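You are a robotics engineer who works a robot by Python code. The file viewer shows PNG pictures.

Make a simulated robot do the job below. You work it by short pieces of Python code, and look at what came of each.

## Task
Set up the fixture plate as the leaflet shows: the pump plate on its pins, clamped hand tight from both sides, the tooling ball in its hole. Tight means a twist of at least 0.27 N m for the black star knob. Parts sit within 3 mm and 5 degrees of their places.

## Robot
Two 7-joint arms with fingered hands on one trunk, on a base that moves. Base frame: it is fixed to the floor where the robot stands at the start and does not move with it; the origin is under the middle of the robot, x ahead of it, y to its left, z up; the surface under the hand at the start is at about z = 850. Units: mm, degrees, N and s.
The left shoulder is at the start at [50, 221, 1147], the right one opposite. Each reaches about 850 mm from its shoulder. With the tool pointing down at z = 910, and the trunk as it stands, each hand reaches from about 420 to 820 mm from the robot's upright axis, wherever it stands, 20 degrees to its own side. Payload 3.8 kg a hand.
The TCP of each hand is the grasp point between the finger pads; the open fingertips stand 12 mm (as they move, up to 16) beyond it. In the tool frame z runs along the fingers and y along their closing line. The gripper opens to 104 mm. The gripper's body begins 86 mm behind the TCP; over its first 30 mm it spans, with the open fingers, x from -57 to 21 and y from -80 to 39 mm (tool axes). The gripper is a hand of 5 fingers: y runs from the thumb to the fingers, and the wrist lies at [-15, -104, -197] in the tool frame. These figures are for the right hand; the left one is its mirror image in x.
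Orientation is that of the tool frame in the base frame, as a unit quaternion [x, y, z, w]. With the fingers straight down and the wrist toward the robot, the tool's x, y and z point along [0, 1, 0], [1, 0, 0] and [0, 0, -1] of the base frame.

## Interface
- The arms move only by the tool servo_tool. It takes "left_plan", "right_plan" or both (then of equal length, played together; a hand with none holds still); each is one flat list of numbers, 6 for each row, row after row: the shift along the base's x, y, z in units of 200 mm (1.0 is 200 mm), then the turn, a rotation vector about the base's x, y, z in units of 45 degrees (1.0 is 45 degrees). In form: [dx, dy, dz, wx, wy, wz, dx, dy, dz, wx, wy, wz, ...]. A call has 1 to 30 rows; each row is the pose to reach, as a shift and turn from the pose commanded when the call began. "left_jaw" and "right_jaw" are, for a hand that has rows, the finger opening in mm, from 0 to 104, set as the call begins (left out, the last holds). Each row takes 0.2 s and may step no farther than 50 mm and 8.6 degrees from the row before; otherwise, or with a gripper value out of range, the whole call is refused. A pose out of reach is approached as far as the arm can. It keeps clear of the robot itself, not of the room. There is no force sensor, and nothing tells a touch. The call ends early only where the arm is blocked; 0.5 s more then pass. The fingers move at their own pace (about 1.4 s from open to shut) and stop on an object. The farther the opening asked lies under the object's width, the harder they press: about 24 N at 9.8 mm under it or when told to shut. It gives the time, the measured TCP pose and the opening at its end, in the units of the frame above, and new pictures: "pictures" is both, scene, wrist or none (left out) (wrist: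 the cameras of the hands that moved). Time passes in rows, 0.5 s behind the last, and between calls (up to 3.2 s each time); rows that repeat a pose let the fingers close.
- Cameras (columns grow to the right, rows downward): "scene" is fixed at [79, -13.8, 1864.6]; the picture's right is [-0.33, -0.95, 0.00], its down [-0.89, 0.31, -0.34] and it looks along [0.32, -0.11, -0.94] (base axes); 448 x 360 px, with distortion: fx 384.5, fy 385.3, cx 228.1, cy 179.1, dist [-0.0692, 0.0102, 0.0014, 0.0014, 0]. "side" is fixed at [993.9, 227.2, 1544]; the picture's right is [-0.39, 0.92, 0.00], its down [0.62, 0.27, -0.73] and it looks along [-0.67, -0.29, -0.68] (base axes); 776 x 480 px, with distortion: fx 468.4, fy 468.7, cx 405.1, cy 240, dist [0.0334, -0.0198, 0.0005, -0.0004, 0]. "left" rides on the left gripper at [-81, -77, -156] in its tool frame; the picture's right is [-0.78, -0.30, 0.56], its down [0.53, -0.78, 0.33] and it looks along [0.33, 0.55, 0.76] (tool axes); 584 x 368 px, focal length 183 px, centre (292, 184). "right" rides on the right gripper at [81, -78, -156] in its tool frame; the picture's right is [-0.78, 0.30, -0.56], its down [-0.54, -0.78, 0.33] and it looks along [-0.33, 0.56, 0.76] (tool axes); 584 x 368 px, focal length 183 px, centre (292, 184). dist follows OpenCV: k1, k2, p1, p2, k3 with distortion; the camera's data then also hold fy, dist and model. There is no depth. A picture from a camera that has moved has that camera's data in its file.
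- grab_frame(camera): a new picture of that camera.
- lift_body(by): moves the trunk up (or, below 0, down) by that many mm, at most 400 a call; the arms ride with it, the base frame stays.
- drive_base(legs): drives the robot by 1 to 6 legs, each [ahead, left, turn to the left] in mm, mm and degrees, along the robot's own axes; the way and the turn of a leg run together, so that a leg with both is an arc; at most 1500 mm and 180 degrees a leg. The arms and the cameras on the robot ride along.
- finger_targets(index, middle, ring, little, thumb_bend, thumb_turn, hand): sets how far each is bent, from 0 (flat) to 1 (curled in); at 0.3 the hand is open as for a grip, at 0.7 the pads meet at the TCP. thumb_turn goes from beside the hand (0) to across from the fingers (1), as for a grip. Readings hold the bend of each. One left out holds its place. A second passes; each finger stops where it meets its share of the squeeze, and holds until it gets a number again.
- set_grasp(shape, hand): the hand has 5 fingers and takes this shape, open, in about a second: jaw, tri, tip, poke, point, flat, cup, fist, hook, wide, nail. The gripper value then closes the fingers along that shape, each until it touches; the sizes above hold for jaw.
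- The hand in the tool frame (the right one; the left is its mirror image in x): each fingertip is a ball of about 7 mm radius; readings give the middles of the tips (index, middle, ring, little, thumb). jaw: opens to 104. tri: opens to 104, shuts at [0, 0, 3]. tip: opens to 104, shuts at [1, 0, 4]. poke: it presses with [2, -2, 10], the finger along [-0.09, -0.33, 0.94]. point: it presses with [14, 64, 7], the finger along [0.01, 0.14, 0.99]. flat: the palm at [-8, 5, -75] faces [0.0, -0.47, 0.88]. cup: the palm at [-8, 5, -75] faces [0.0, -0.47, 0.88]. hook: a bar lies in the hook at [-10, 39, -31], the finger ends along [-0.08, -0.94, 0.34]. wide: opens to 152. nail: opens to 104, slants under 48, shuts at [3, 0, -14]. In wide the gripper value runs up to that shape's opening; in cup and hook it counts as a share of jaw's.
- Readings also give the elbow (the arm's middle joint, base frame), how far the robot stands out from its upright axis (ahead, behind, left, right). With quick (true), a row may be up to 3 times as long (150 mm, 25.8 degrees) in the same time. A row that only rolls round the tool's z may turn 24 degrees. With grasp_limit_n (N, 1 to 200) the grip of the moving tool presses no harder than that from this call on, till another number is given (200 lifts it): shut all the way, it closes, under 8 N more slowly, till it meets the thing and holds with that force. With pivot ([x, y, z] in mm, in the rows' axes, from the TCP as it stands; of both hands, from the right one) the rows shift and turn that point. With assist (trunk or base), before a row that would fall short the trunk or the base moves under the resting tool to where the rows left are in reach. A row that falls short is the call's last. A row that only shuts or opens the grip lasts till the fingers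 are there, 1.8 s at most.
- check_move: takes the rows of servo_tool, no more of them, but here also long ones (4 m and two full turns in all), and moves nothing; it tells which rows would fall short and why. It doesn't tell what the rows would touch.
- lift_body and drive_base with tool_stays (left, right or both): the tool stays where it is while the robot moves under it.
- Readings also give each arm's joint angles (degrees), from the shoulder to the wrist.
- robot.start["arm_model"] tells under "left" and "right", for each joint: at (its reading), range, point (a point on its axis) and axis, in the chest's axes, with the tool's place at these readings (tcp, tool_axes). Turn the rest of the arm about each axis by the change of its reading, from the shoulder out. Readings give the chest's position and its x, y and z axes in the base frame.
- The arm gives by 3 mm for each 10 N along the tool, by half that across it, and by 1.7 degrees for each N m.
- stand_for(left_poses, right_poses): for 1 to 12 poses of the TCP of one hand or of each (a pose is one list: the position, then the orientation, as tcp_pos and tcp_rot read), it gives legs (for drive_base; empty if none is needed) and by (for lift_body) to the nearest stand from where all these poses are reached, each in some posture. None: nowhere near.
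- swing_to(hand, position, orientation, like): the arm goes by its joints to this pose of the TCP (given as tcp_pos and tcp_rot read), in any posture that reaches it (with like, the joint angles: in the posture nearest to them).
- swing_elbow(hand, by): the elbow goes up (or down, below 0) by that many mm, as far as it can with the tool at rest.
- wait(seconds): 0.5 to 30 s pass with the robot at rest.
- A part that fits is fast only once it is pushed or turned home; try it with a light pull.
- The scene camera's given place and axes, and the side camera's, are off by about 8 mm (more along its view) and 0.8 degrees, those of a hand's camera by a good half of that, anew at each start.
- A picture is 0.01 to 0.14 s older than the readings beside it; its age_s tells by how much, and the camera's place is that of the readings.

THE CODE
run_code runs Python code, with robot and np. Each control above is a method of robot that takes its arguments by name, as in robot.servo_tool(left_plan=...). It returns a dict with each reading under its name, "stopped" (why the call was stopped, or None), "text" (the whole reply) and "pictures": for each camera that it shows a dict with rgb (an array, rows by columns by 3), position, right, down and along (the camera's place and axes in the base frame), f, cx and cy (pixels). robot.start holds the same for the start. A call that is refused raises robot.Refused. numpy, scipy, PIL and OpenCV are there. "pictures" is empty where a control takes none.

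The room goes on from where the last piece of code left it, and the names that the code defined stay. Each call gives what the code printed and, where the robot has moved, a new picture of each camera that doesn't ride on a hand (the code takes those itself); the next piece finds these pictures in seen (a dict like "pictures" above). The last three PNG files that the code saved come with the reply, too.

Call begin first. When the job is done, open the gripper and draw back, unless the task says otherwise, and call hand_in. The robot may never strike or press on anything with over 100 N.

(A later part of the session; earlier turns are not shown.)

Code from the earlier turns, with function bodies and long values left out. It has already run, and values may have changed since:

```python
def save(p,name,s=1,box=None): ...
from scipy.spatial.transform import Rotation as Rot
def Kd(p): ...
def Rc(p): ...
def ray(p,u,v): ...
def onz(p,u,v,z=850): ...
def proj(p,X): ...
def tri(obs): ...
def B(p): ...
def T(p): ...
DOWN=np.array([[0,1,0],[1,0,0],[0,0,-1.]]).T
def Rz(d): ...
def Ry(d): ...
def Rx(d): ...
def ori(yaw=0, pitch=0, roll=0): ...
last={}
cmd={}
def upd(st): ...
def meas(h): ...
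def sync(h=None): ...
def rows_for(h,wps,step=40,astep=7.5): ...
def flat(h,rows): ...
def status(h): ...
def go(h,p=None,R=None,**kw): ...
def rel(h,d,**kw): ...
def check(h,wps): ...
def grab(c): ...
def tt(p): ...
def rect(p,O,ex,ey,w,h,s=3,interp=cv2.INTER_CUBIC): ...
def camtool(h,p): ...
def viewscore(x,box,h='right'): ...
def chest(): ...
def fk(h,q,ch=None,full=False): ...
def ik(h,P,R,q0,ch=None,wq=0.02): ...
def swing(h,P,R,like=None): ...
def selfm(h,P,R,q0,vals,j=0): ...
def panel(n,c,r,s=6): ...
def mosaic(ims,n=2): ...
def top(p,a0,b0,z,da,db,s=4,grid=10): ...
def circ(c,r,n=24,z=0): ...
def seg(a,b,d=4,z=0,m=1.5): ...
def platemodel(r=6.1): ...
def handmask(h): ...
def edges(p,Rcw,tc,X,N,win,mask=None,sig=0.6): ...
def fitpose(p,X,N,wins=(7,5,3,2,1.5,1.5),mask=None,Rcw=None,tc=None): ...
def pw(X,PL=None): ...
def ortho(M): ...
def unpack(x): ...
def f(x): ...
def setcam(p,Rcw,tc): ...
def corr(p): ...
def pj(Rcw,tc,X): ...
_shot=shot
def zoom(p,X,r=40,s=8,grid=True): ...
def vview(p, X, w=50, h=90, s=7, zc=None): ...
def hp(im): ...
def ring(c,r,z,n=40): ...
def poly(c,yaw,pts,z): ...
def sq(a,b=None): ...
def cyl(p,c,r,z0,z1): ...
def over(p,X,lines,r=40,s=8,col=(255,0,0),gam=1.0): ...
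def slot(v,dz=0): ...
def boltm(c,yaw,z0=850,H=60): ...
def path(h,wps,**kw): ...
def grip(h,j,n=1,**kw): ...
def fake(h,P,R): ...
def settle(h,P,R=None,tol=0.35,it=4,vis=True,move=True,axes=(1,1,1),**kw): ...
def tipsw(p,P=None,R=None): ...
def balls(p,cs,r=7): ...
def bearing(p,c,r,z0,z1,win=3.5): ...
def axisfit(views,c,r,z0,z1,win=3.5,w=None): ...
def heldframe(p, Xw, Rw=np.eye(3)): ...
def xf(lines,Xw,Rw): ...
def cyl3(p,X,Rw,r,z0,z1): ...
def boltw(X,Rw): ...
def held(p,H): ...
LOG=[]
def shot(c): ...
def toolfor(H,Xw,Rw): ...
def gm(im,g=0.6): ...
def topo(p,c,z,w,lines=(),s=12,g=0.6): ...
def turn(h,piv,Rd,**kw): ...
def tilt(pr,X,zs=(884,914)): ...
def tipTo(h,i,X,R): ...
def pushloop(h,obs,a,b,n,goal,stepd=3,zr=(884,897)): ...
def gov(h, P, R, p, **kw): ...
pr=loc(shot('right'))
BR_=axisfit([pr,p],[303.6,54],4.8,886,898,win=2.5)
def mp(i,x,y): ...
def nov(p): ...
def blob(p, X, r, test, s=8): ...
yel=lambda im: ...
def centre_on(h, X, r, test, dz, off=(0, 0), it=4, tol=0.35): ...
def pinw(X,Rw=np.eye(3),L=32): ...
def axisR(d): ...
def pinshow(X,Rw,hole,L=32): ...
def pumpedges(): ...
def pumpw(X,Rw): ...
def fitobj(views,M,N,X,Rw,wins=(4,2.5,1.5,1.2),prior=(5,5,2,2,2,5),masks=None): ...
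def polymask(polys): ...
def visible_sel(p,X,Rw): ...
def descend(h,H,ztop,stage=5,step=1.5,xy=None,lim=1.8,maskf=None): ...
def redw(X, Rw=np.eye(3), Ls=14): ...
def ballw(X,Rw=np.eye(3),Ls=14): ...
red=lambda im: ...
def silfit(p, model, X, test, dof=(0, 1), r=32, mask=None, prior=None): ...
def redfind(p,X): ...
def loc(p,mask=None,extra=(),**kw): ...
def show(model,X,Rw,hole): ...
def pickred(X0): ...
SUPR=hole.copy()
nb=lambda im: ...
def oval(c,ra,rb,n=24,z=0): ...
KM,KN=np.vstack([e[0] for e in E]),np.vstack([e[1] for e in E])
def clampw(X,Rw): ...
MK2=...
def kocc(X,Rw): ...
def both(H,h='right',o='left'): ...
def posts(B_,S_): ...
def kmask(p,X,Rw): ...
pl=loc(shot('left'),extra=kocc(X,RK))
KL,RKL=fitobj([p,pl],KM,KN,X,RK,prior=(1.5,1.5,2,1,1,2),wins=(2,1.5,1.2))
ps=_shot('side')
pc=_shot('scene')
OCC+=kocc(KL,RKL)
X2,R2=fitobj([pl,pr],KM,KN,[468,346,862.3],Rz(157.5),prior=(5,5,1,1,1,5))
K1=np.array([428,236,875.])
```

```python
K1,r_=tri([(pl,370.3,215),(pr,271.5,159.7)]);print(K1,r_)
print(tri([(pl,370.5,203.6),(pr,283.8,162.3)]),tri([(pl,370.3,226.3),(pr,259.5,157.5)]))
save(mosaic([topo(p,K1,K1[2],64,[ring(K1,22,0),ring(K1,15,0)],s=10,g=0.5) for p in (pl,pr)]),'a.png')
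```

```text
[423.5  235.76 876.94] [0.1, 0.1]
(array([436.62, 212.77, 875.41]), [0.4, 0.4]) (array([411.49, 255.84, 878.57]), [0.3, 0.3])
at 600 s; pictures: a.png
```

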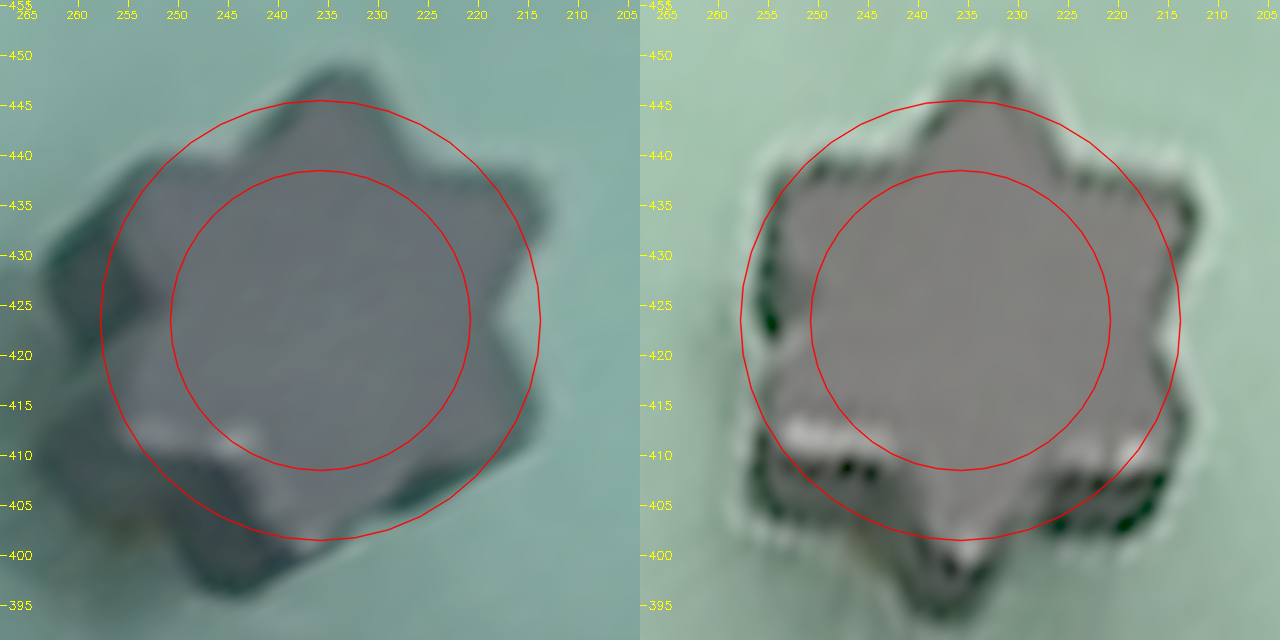

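```python
OR=ori(30,28,22)
w=[((330,100,985),ori(10,10,8)),((365,-120,965),OR)]
print(check('right',w))
path('right',w,jaw=8,step=35)
G2=X2+R2@[0,15,0];RG2=ori(157.14-180);print(G2)
w=[((440,335,985),ori(-25,12,-10)),((G2[0],G2[1],950),RG2)]
print(check('left',w+[((G2[0],G2[1],861.5),RG2)]))
path('left',w,step=25)
upd(robot.set_grasp(shape='tri',hand='left'));grip('left',46,2)
go('left',(G2[0],G2[1],905),step=20,hold=1)
pl=shot('left');pr=shot('right');loc(pl);loc(pr)
save(mosaic([pl,pr],1),'a.png',2)
```

```text
every row is in reach
right fingertips at the last pose, as now bent (base frame): [[342.0, -196.0, 979.0], [349.0, -211.0, 973.0], [306.0, -261.0, 999.0], [308.0, -275.0, 1000.0], [295.0, -217.0, 949.0]]
right t=602 pos [ 367.41 -117.69  965.9 ] err [2.41 2.31 0.9 ] rot err [-0.04 -0.08 -0.09] open 9.6 q [83.9, 63.5, -86.7, 103.6, 109.8, -16.5, -9.1]
[459.23 328.92 861.35]
every row is in reach
left fingertips at the last pose, as now bent (base frame): [[521.0, 193.0, 918.0], [528.0, 206.0, 918.0], [536.0, 220.0, 924.0], [543.0, 229.0, 928.0], [530.0, 168.0, 879.0]]
left t=604 pos [457.98 329.58 950.  ] err [-1.25  0.66 -0.  ] rot err [ 0.01  0.16 -0.05] open 0.1 q [71.2, 44.9, -44.2, 65.8, 70.1, -69.0, -13.8]
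left jaw 46 open 45.0 tips [[-8.8, 28.8, 3.7], [8.1, 30.7, 4.4], [25.0, -6.7, -56.9], [35.7, -8.1, -62.7], [-0.5, -29.8, 3.1]] [0.53, 0.52, 0.95, 0.96, 0.53, 1.0]
left t=608 pos [457.08 327.98 905.4 ] err [-2.15 -0.94  0.4 ] rot err [-0.08  0.09 -0.05] open 45.8 q [67.9, 45.2, -46.5, 65.1, 71.1, -63.4, -14.8]
loc left n 101 d [ 0.13  1.26 -0.05  0.   -0.01  0.  ] vs cmd [-2.02  0.32  0.35]
loc right n 316 d [ 0.02 -0.73  0.64  0.09  0.01  0.14] vs cmd [2.18 1.71 1.44]
at 608 s; pictures: scene, side, a.png
```

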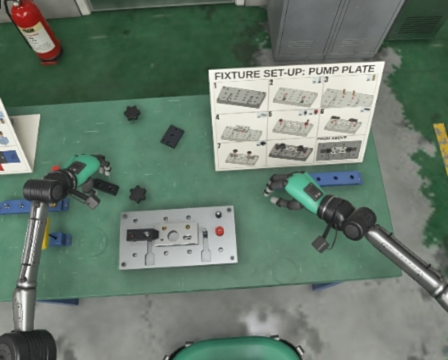

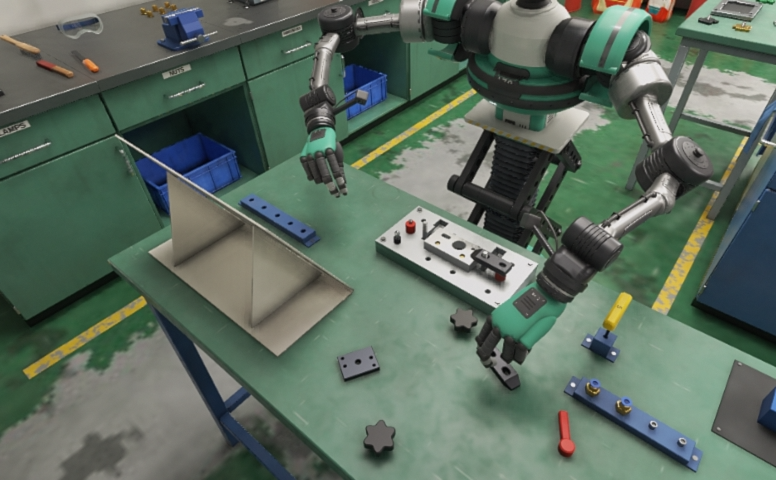

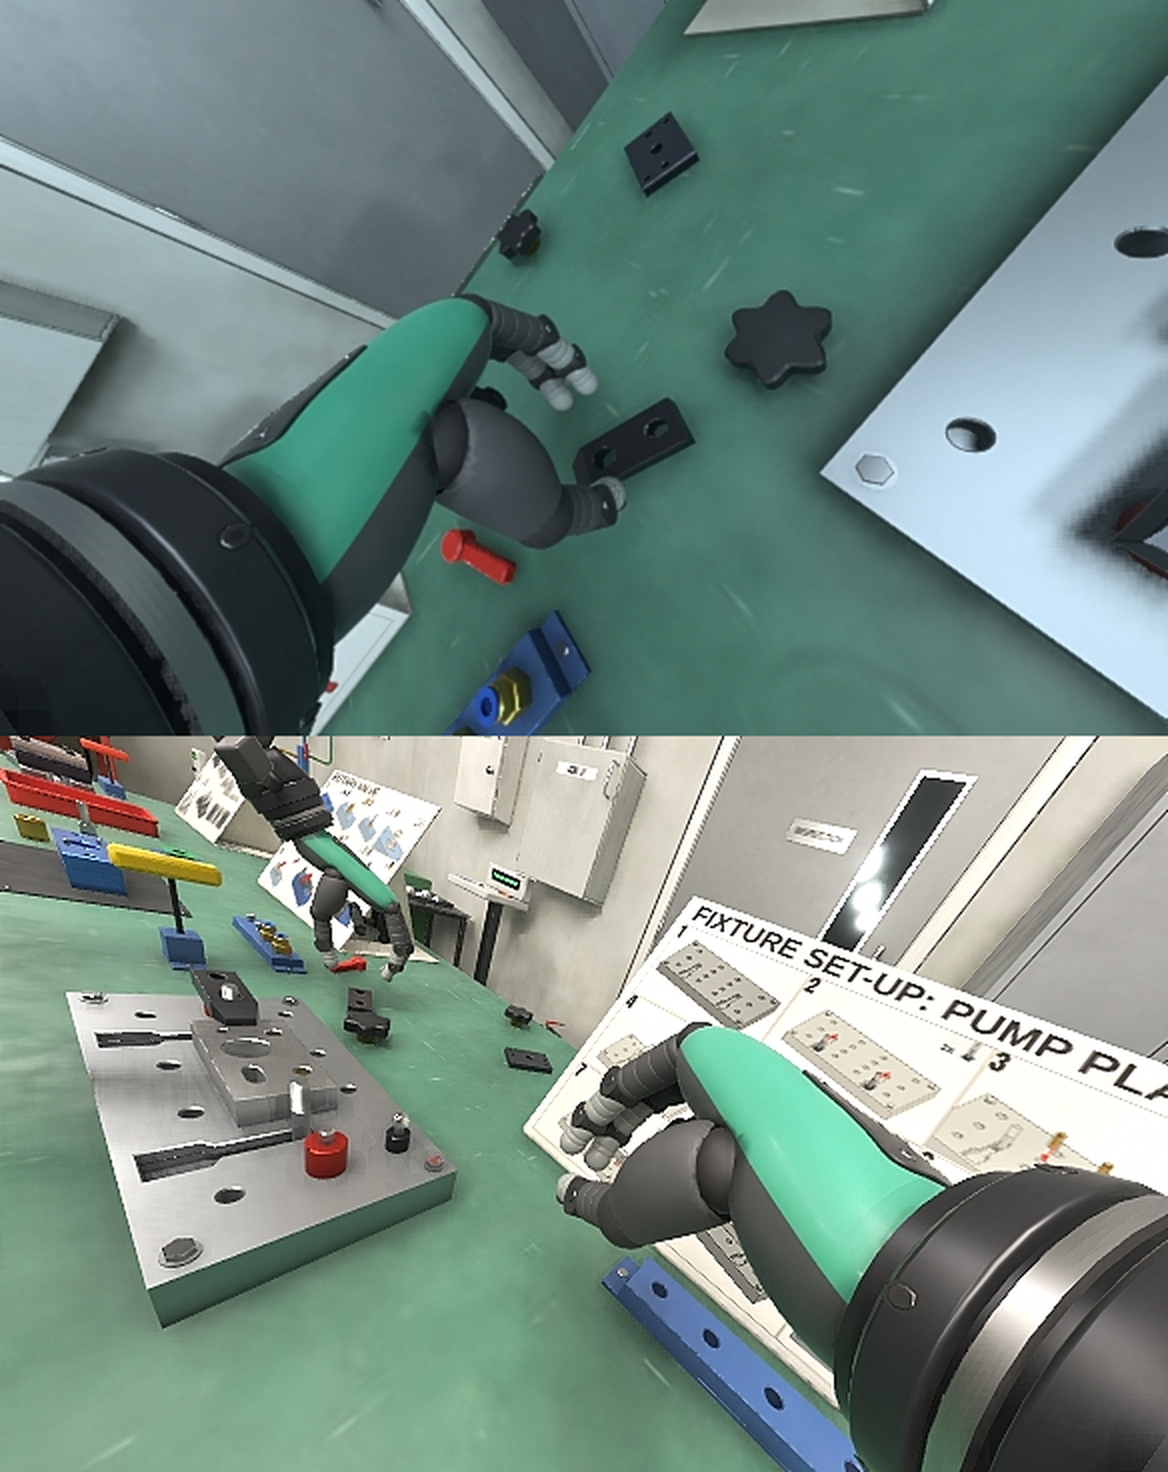

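```python
KV=[LOG[-4],LOG[-3],pl,pr];print([ (p['cam'],p['t']) for p in KV])
m=handmask('left').copy()
X2b,R2b=fitobj([KV[0],KV[1],pl],KM,KN,X2,R2,prior=(3,3,1,1,1,3))
G2=X2b+R2b@[0,15,0];print(G2)
rel('left',[2,-0.3,-28],step=8,hold=1)
p=settle('left',(G2[0],G2[1],876),RG2,tol=0.6,it=2)
rel('left',[0,0,-14.5],step=4,hold=1)
p=loc(shot('left'));print(p['Pv'],p['P'])
save(over(p,G2,clampw(X2b,R2b)+balls(p,tipsw(p)[[0,1,4]]),r=50,s=8,gam=0.6),'a.png')
```

```text
[('left', 599.6), ('right', 599.6), ('left', 608.2), ('right', 608.2)]
fit [464.84 342.65 861.64] ypr [157.27   1.37  -0.63] n [102, 111, 53] med 0.26
[459.05 328.81 861.48]
left t=609 pos [459.04 328.   877.1 ] err [-2.19 -0.62  0.1 ] rot err [-0.   -0.    0.06] open 45.8 q [65.8, 43.9, -46.6, 63.1, 70.7, -60.5, -16.2]
settled left [459.77 329.08 875.38] e [-0.73 -0.26  0.62] rot [ 0.07 -0.07  0.05] it 2
left t=612 pos [459.29 327.86 862.1 ] err [-2.33 -0.93  0.13] rot err [-0.25 -0.01 -0.06] open 46.0 q [64.5, 43.4, -46.6, 62.2, 70.7, -59.0, -17.0]
loc left n 75 d [-0.42  0.69 -0.42  0.01 -0.04  0.01] vs cmd [-2.75 -0.24 -0.3 ]
[458.86 328.56 861.68] [459.29 327.86 862.1 ]
at 612 s; pictures: scene, side, a.png
```

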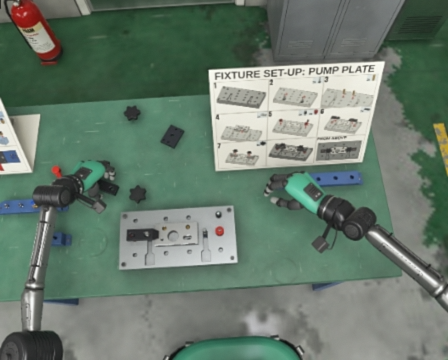

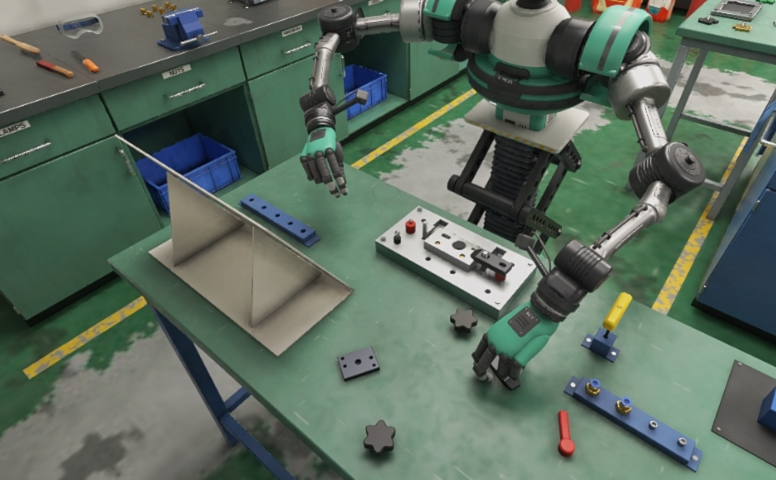

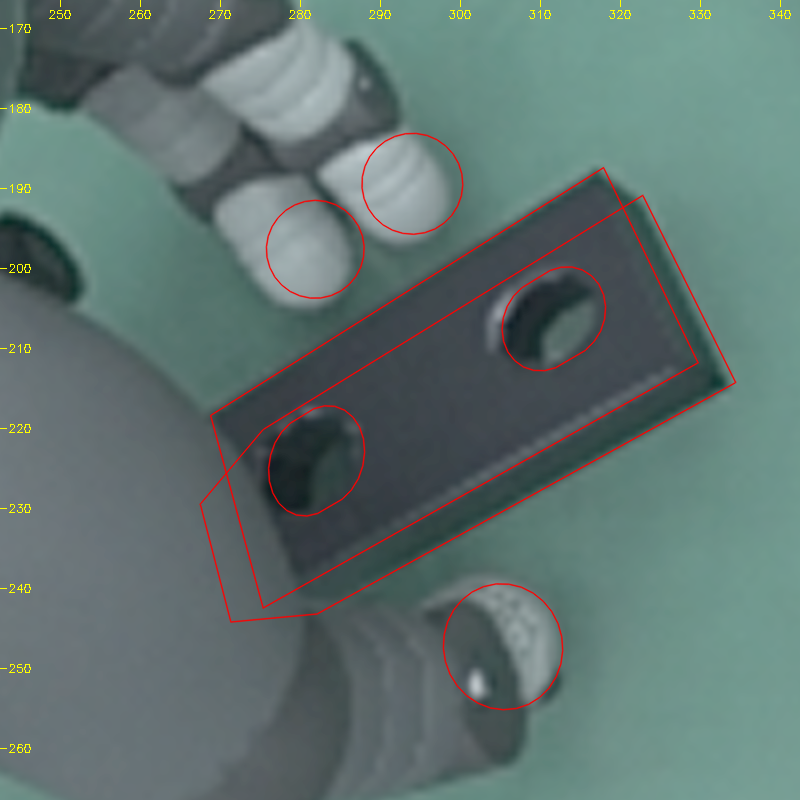

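```python
grip('left',33,2,grasp_limit_n=14);grip('left',0,6,grasp_limit_n=14)
rel('left',[0,0,12],step=3,quiet=True);rel('left',[0,0,30],step=8,hold=1)
p=loc(shot('left'));pr=loc(shot('right'))
Xh=X2b+[0,0,42]
MK2L=MK2[:,::-1]
Xh,Rh=fitobj([p,pr],KM,KN,Xh,R2b,prior=(2,2,2,3,3,3),masks=[MK2L,handmask('right')])
HK=heldframe(p,Xh,Rh);print(HK)
print(last['left_fingertips'])
save(mosaic([over(q,Xh+Rh@[0,12,0],clampw(Xh,Rh),r=r,s=s,gam=0.6) for q,r,s in ((p,50,8),(pr,20,20))]),'a.png')
```

```text
left jaw 33 open 32.5 tips [[-8.2, 21.5, 3.0], [9.1, 20.9, 2.0], [24.5, -6.8, -59.0], [36.1, -8.1, -64.0], [-0.4, -18.3, 1.6]] [0.6, 0.6, 0.97, 0.98, 0.59, 1.0]
left jaw 0 open 26.7 tips [[-8.5, 20.4, 3.8], [7.8, 19.7, 3.0], [24.9, -6.2, -64.4], [37.0, -5.6, -70.4], [0.8, -18.1, 2.0]] [0.6, 0.6, 1.0, 1.0, 0.6, 1.0]
left t=617 pos [459.99 329.82 903.9 ] err [-1.62  1.03 -0.07] rot err [-0.25 -0.01 -0.06] open 25.7 q [67.8, 44.3, -45.6, 64.1, 70.4, -63.7, -15.4]
loc left n 99 d [-0.13 -0.73 -0.42  0.05 -0.03  0.04] vs cmd [-1.76  0.3  -0.49]
loc right n 311 d [-0.02 -0.8   0.63  0.08  0.01  0.12] vs cmd [2.24 1.68 1.13]
fit [465.01 340.36 905.58] ypr [158.91  -0.04  -0.61] n [71, 125] med 0.24
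(array([12.38,  0.38, -2.12]), array([[-0.03, -1.  , -0.01],
       [-1.  ,  0.03,  0.  ],
       [-0.  ,  0.01, -1.  ]]))
[[-8.5, 20.4, 3.8], [8.7, 20.1, 4.0], [25.1, -4.1, -64.8], [37.0, -5.1, -71.0], [-0.7, -17.9, 1.9]]
at 617 s; pictures: scene, side, a.png
```

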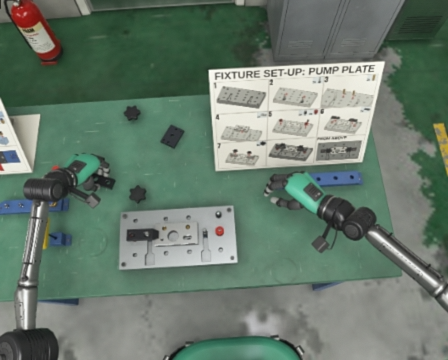

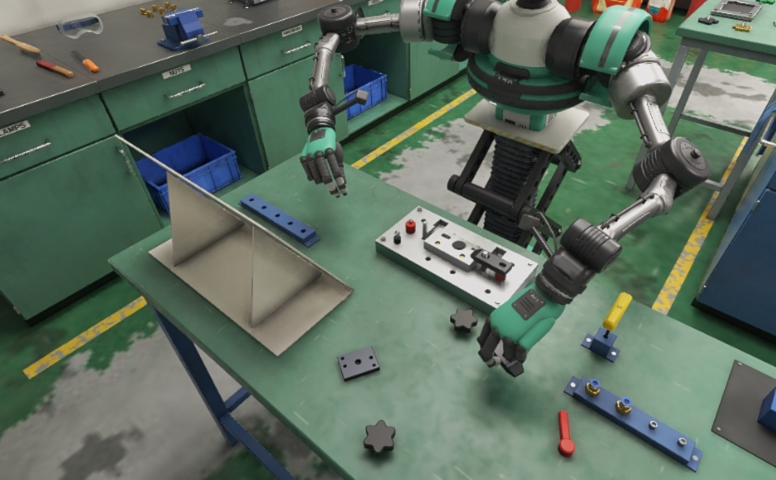

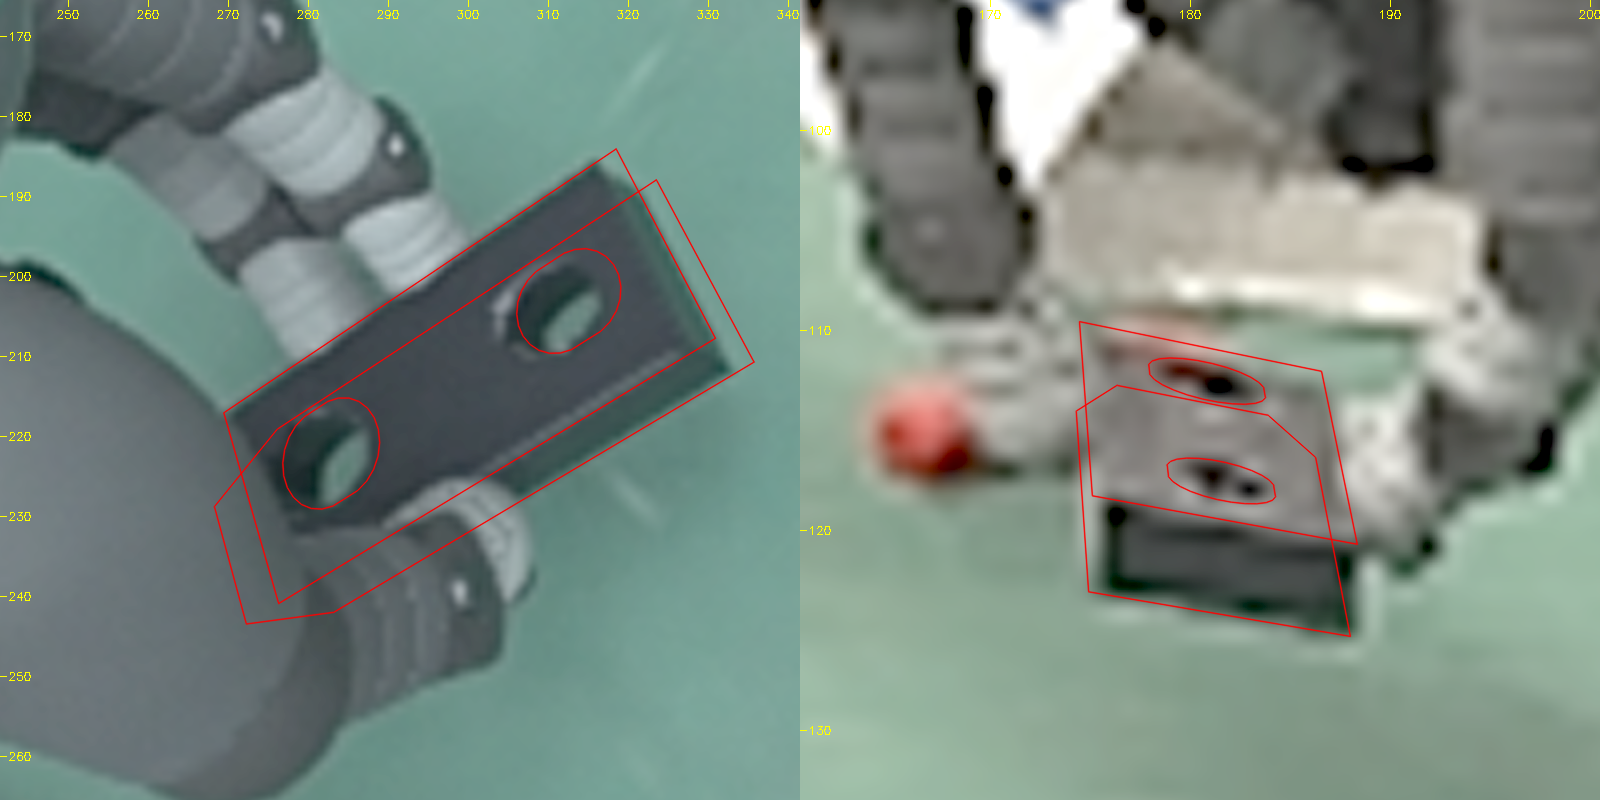

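```python
HK=heldframe(p,X2b+[0.2,0,42],Rz(158.7))
KRt=np.array([303.1,53.8,943]);RKR=Rz(180.6)
Pt,Rt=toolfor(HK,KRt,RKR);print(Pt,Rot.from_matrix(Rt@DOWN.T).as_euler('ZYX',degrees=True))
w=[(cmd['left'][0]+[0,0,72],None),((Pt[0],Pt[1],975),Rt),(Pt,Rt)]
print(check('left',w))
path('left',w[:2],step=25)
go('left',Pt+[1.5,0,0],step=8,hold=2)
p,pr,Xh,Rh=both(HK,'left','right')
print(Xh)
Xh,Rh=fitobj([p,pr],KM,KN,Xh,Rh,wins=(2.5,2,1.5,1.2),prior=(2,2,2,3,3,3),masks=[MK2L,handmask('right')])
HK=heldframe(p,Xh,Rh);print(HK)
save(mosaic([over(q,Xh+Rh@[0,12,-8],lambda q_:clampw(Xh,Rh)+posts(BR_,SUPR)(q_),r=r,s=s,gam=0.6) for q,r,s in ((p,50,8),(pr,50,8))]),'a.png')
```

```text
[303.35  39.29 942.84] [-0.96 -0.07 -0.1 ]
every row is in reach
left fingertips at the last pose, as now bent (base frame): [[317.0, -57.0, 938.0], [322.0, -40.0, 938.0], [304.0, -18.0, 1007.0], [306.0, -6.0, 1013.0], [283.0, -39.0, 940.0]]
left t=621 pos [301.97  38.6  973.4 ] err [-1.38 -0.69 -1.6 ] rot err [ 0.15  0.31 -0.28] open 24.9 q [72.0, 29.3, -60.0, 112.4, 39.0, -98.6, 62.7]
left t=622 pos [304.16  38.17 940.4 ] err [-0.68 -1.12 -2.44] rot err [ 0.06  0.38 -0.28] open 24.9 q [68.8, 30.3, -61.9, 112.2, 35.9, -95.2, 63.3]
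loc left n 229 d [-0.1   0.86 -0.09 -0.1  -0.03  0.08] vs cmd [-0.78 -0.26 -2.52]
loc right n 292 d [ 0.   -0.68  0.56  0.07  0.03  0.13] vs cmd [2.32 1.6  1.06]
[303.87  53.54 940.47]
fit [304.83  54.43 941.45] ypr [179.86  -0.31   0.52] n [84, 110] med 0.26
(array([15.4 ,  0.44, -1.17]), array([[-0.02, -1.  ,  0.01],
       [-1.  ,  0.02,  0.  ],
       [-0.  , -0.01, -1.  ]]))
at 622 s; pictures: scene, side, a.png
```

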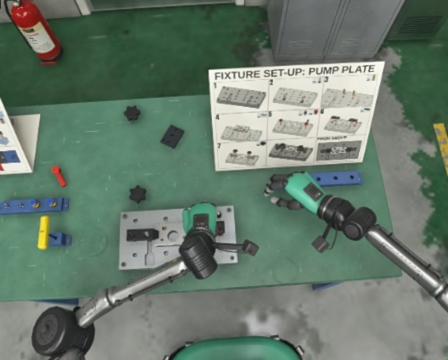

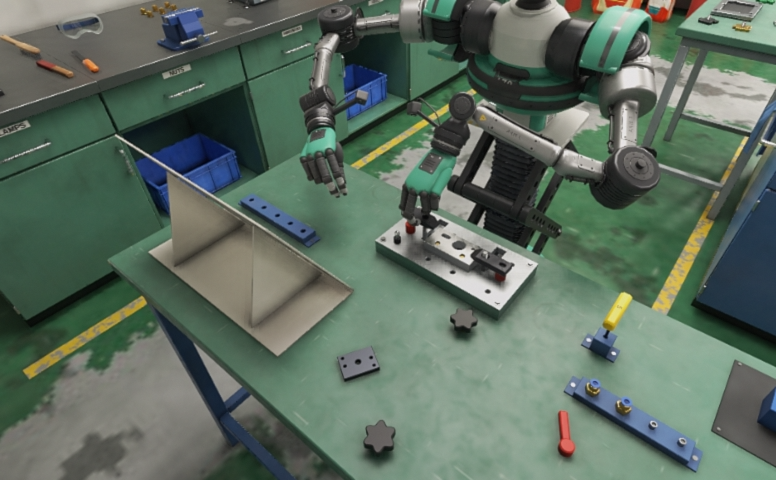

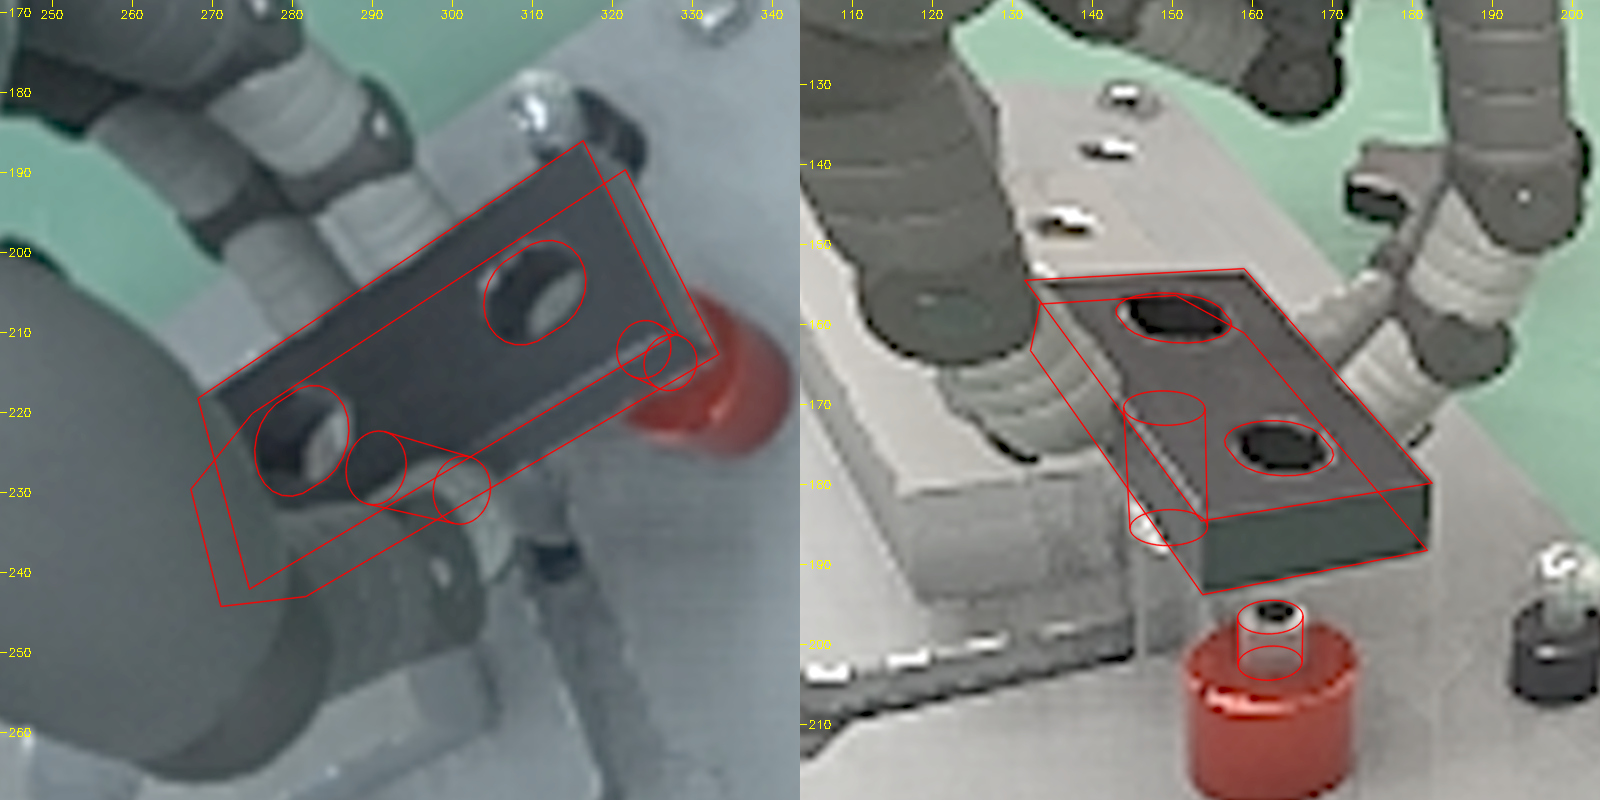

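```python
KRt=np.array([303.1,53.75,941.5])
Pt,Rt=toolfor(HK,KRt,RKR)
gov('left',Pt,Rt,p,hold=2)
p,pr,Xh,Rh=both(HK,'left','right')
Xh,Rh=fitobj([p,pr],KM,KN,Xh,Rh,wins=(2,1.5,1.2),prior=(2,2,2,3,3,3),masks=[MK2L,handmask('right')])
print('rear hole',Xh+Rh@[0,38,0],'SUPR',SUPR,'BR',BR_)
HK=heldframe(p,Xh,Rh);print(HK)
save(mosaic([over(q,Xh+Rh@[0,12,-8],lambda q_:clampw(Xh,Rh)+posts(BR_,SUPR)(q_),r=r,s=s,gam=0.6) for q,r,s in ((p,50,8),(pr,50,8))]),'a.png')
```

```text
left t=623 pos [301.56  37.45 941.9 ] err [-1.77 -1.17 -0.85] rot err [0.01 0.18 0.04] open 24.9 q [68.9, 29.9, -62.4, 112.6, 34.8, -96.3, 64.4]
loc left n 234 d [ 0.84  0.76 -1.15 -0.18 -0.06 -0.01] vs cmd [-0.93 -0.4  -2.  ]
loc right n 289 d [-0.01 -0.69  0.46  0.08  0.04  0.12] vs cmd [2.28 1.69 0.96]
fit [303.14  53.76 941.42] ypr [-179.34    0.23    0.22] n [87, 111] med 0.26
rear hole [303.58  15.76 941.56] SUPR [303.53  15.93 881.77] BR [302.97  53.67]
(array([15.55,  0.69, -0.6 ]), array([[-0.01, -1.  ,  0.01],
       [-1.  ,  0.01,  0.  ],
       [-0.  , -0.01, -1.  ]]))
at 623 s; pictures: scene, side, a.png
```

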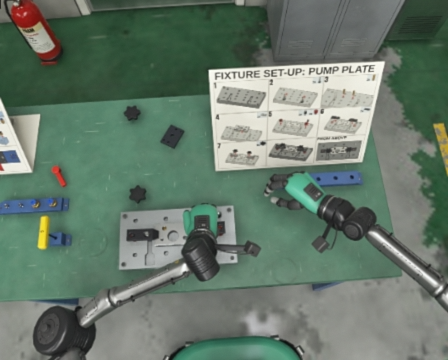

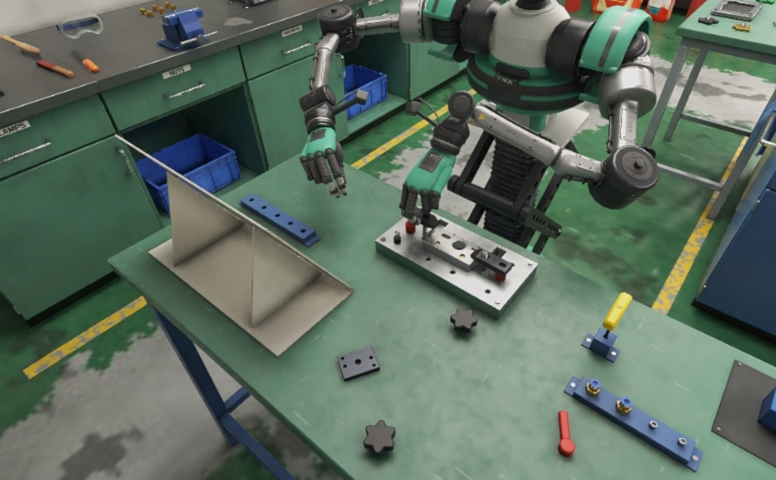

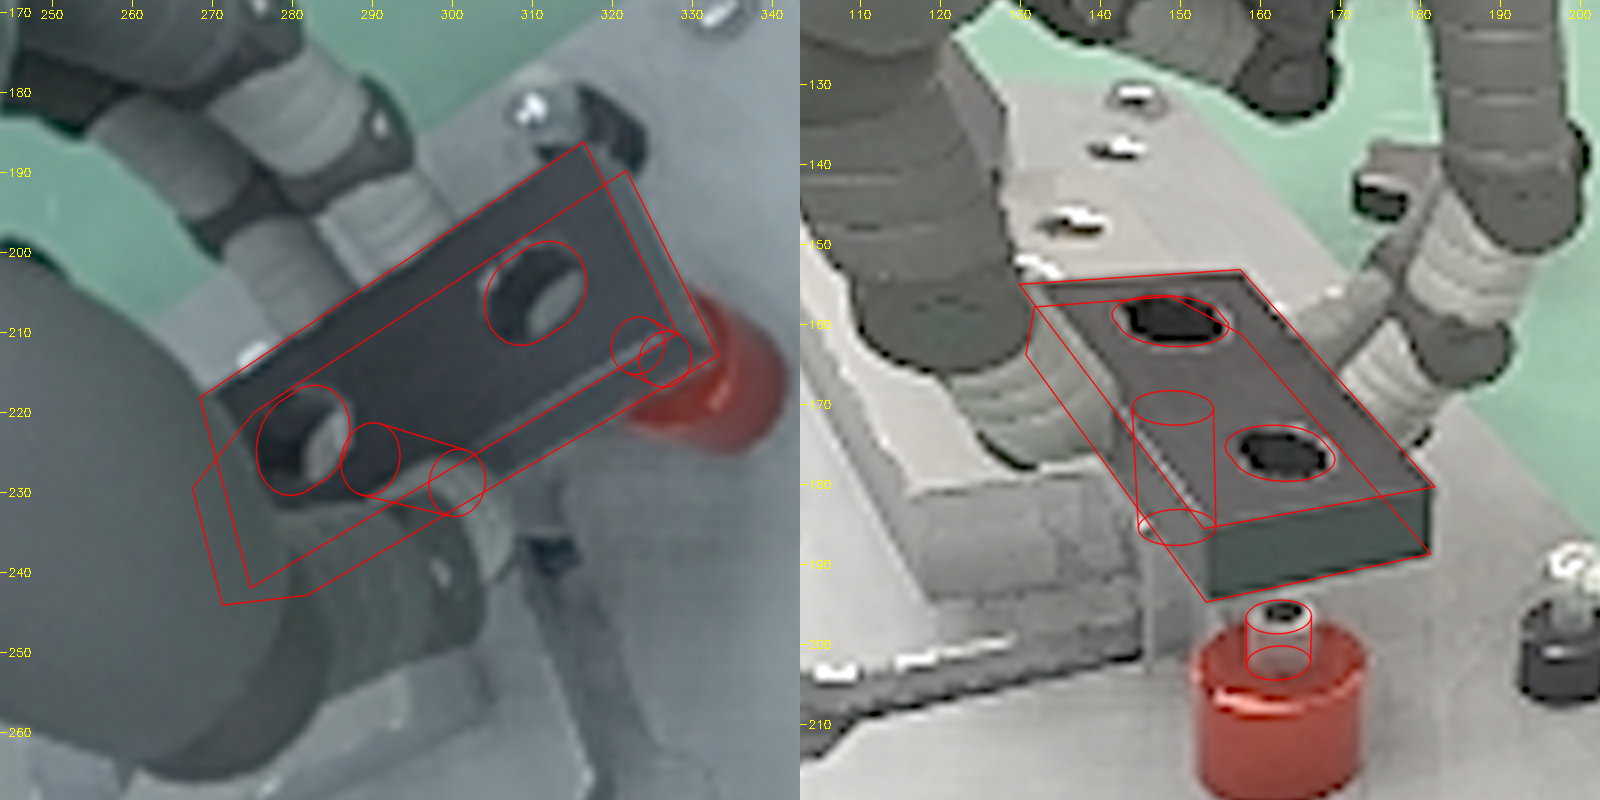

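```python
p=descend('left',HK,926,stage=3.5,xy=(303.1,53.75),lim=2.2,maskf=kmask)
p,pr,Xh,Rh=both(HK,'left','right')
Xh,Rh=fitobj([p,pr],KM,KN,Xh,Rh,wins=(2,1.5,1.2),prior=(2,2,2,3,3,3),masks=[MK2L,handmask('right')])
print('rear hole',Xh+Rh@[0,38,0]);print(heldframe(p,Xh,Rh))
save(mosaic([over(q,Xh+Rh@[0,12,-8],lambda q_:clampw(Xh,Rh)+posts(BR_,SUPR)(q_),r=r,s=s,gam=0.6) for q,r,s in ((p,50,8),(pr,50,8))]),'a.png')
```

```text
start [303.14  53.75 941.4 ]
  X [303.    53.83 938.97] lag [-0.12  0.08  1.07] tips moved [0. 0. 0. 0. 0. 0.]
  X [302.55  52.86 935.25] lag [-0.61 -0.85  0.84] tips moved [0. 0. 0. 0. 0. 0.]
  X [303.21  53.68 931.67] lag [-0.23 -0.47  0.76] tips moved [0. 0. 0. 0. 0. 0.]
  X [303.21  53.64 928.54] lag [-0.17 -0.55  1.14] tips moved [0. 0. 0. 0. 0. 0.]
  X [303.04  53.54 925.71] lag [-0.29 -0.7  -0.29] tips moved [0. 0. 0. 0. 0. 0.]
loc left n 227 d [ 0.46  1.92 -0.17 -0.15 -0.07  0.03] vs cmd [-1.22 -1.12 -2.31]
loc right n 288 d [-0.06 -0.62  0.45  0.1   0.02  0.12] vs cmd [2.26 1.66 0.85]
fit [303.92  53.76 925.5 ] ypr [-178.98   -4.33    0.04] n [78, 123] med 0.27
rear hole [304.6   15.77 925.53]
(array([15.78,  1.58, -0.39]), array([[-0.02, -1.  ,  0.01],
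       [-1.  ,  0.02,  0.08],
       [-0.08, -0.01, -1.  ]]))
at 627 s; pictures: scene, side, a.png
```

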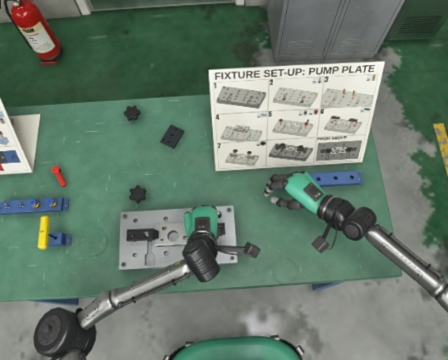

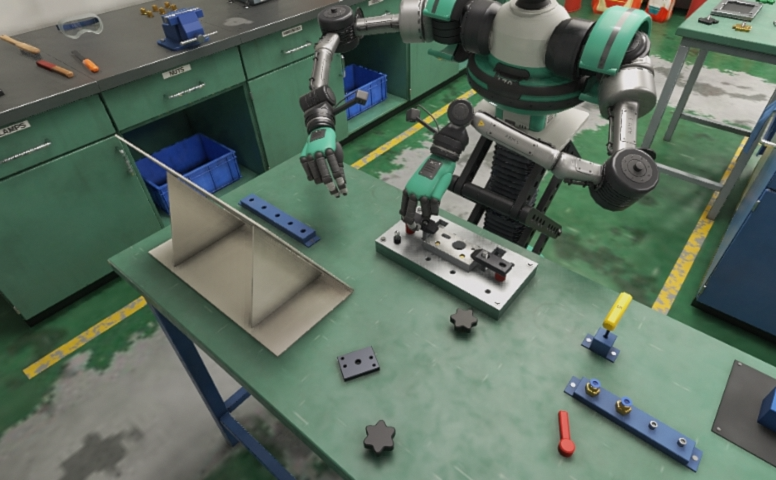

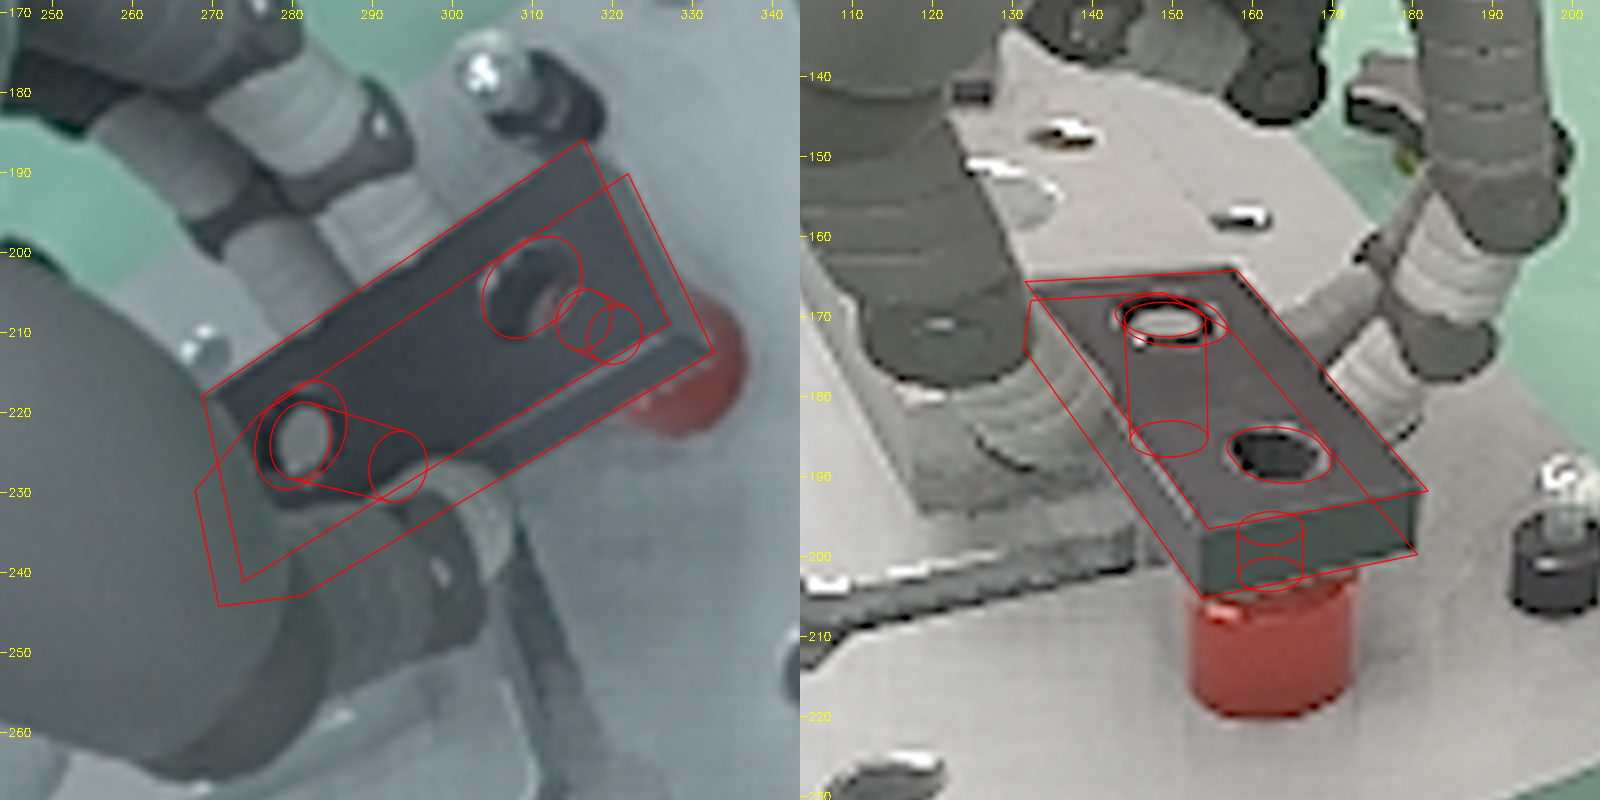

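```python
p=descend('left',HK,914.8,stage=3,xy=(303.2,53.75),lim=2.2,maskf=kmask)
p,pr,Xh,Rh=both(HK,'left','right')
Xh,Rh=fitobj([p,pr],KM,KN,Xh,Rh,wins=(1.5,1.2),prior=(2,2,2,1,1,2),masks=[MK2L,handmask('right')])
print('rear hole',Xh+Rh@[0,38,0]);print(heldframe(p,Xh,Rh))
save(mosaic([over(q,Xh+Rh@[0,12,-8],lambda q_:clampw(Xh,Rh)+posts(BR_,SUPR)(q_),r=r,s=s,gam=0.6) for q,r,s in ((p,50,8),(pr,50,8))]),'a.png')
```

```text
start [303.04  53.53 925.71]
  X [302.84  53.3  923.55] lag [-0.29 -0.35  0.83] tips moved [0. 0. 0. 0. 0. 0.]
  X [303.3   53.92 920.78] lag [0.   0.05 1.07] tips moved [0. 0. 0. 0. 0. 0.]
  X [302.95  53.99 917.83] lag [-0.3   0.2   1.13] tips moved [0. 0. 0. 0. 0. 0.]
  X [303.17  53.86 915.71] lag [-0.2  0.2  0.9] tips moved [ 0.4 -0.8  0.4  1.   0.3  0.2]
loc left n 217 d [ 0.79 -0.71  0.58 -0.07 -0.05  0.03] vs cmd [-1.42 -0.92 -1.46]
loc right n 291 d [-0.01 -0.73  0.52  0.07  0.04  0.12] vs cmd [2.28 1.64 1.02]
fit [304.3   54.15 915.74] ypr [179.72  -2.49   0.23] n [85, 113] med 0.32
rear hole [304.12  16.15 915.89]
(array([15.84,  1.83, -0.66]), array([[ 0.  , -1.  ,  0.01],
       [-1.  , -0.  ,  0.04],
       [-0.04, -0.01, -1.  ]]))
at 631 s; pictures: scene, side, a.png
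```

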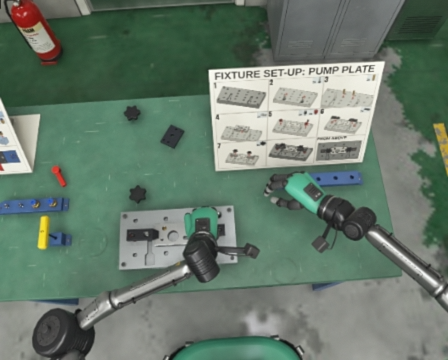

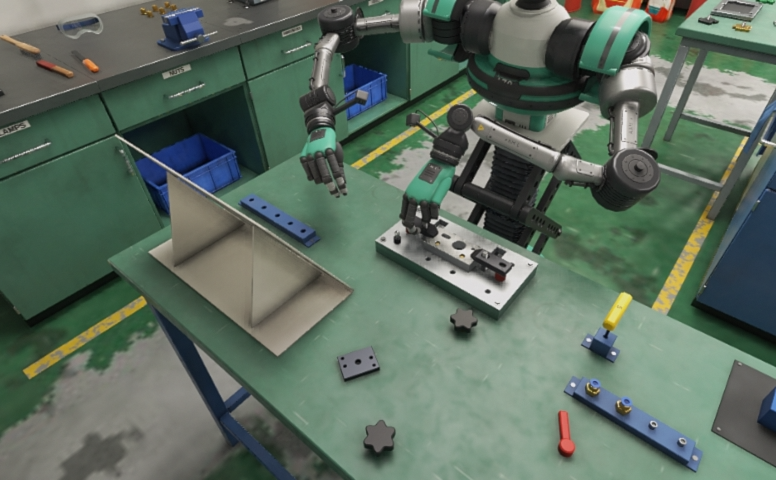

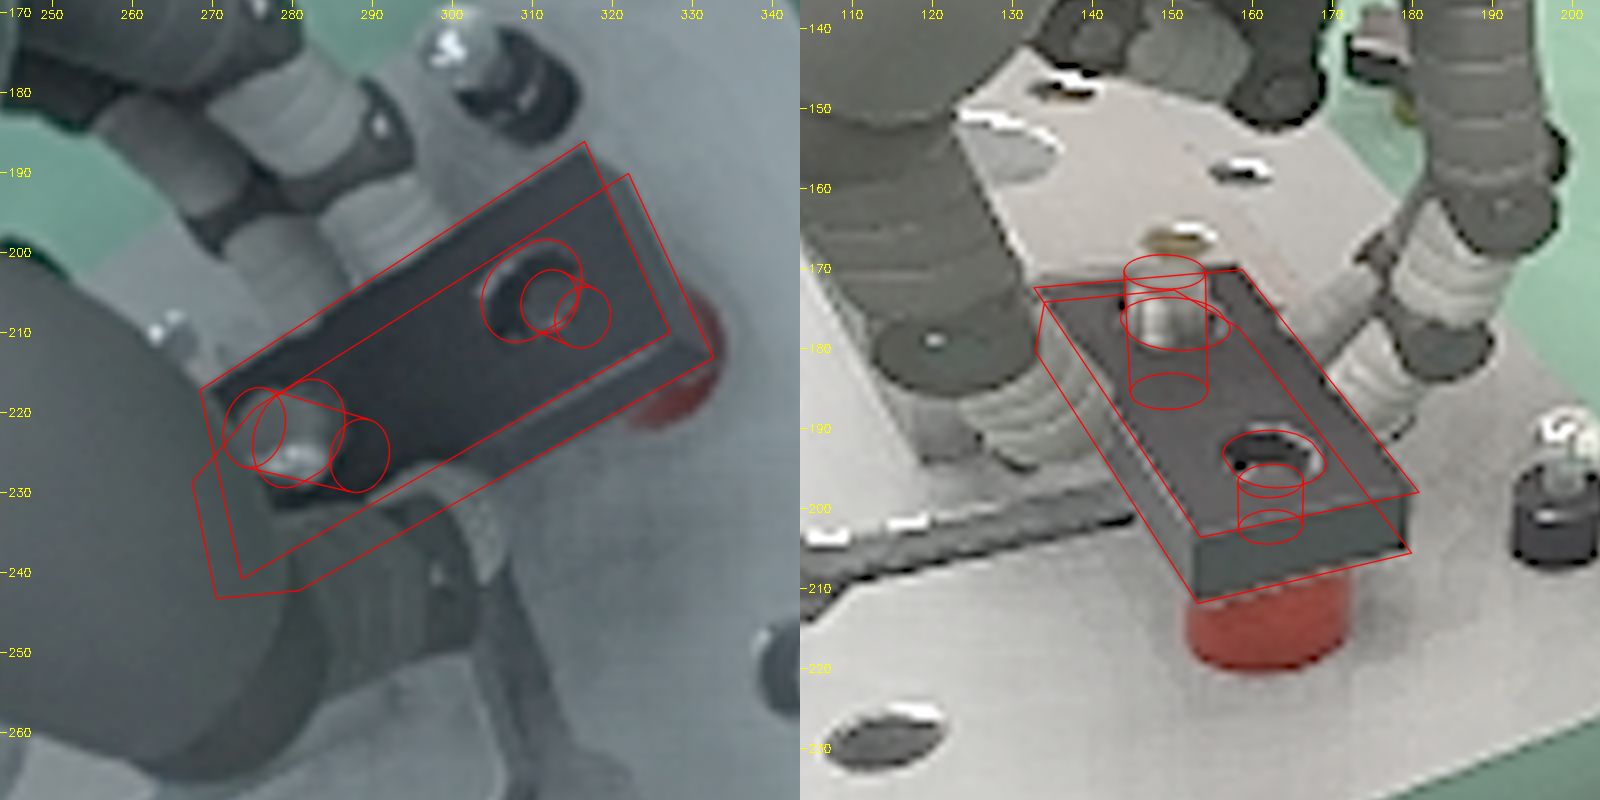

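```python
rel('left',[0,0,-0.6],hold=1,quiet=True)
grip('left',32,3);grip('left',40,2)
rel('left',[0,0,20],step=5,quiet=True);rel('left',[0,0,35],step=12,hold=1)
KR=np.array([303.3,53.9,915.6]);RKR=Rz(180.4)
p=shot('left');pr=shot('right');loc(p,extra=kocc(KR,RKR));loc(pr,extra=kocc(KR,RKR))
KR,RKR=fitobj([p,pr],KM,KN,KR,RKR,wins=(2,1.5,1.2),prior=(2,2,1,.5,.5,2))
save(mosaic([over(q,KR+RKR@[0,12,-8],lambda q_:clampw(KR,RKR)+posts(BR_,SUPR)(q_),r=r,s=s,gam=0.6) for q,r,s in ((p,50,8),(pr,50,8))]),'a.png')
```

```text
left jaw 32 open 32.8 tips [[-7.6, 23.0, 3.3], [8.7, 22.9, 3.2], [24.6, -7.9, -56.9], [35.1, -9.2, -63.7], [-0.2, -24.3, 3.3]] [0.58, 0.58, 0.96, 0.97, 0.57, 1.0]
left jaw 40 open 40.2 tips [[-8.7, 27.3, 3.3], [8.8, 27.2, 5.0], [24.8, -6.6, -55.6], [35.2, -8.4, -61.9], [0.3, -28.4, 2.5]] [0.55, 0.55, 0.95, 0.96, 0.53, 1.0]
left t=637 pos [300.71  39.39 970.  ] err [-3.14  0.16 -0.84] rot err [-0.01  0.34  0.04] open 40.6 q [71.6, 29.2, -60.5, 112.8, 37.6, -99.3, 63.8]
loc left n 233 d [ 1.08 -0.5  -0.75 -0.17 -0.09  0.04] vs cmd [-2.07 -0.34 -1.58]
loc right n 309 d [-0.03 -0.71  0.46  0.09  0.01  0.12] vs cmd [2.1  1.52 1.06]
fit [304.1   54.35 915.62] ypr [179.38  -0.83   0.11] n [55, 120] med 0.39
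at 637 s; pictures: scene, side, a.png
```

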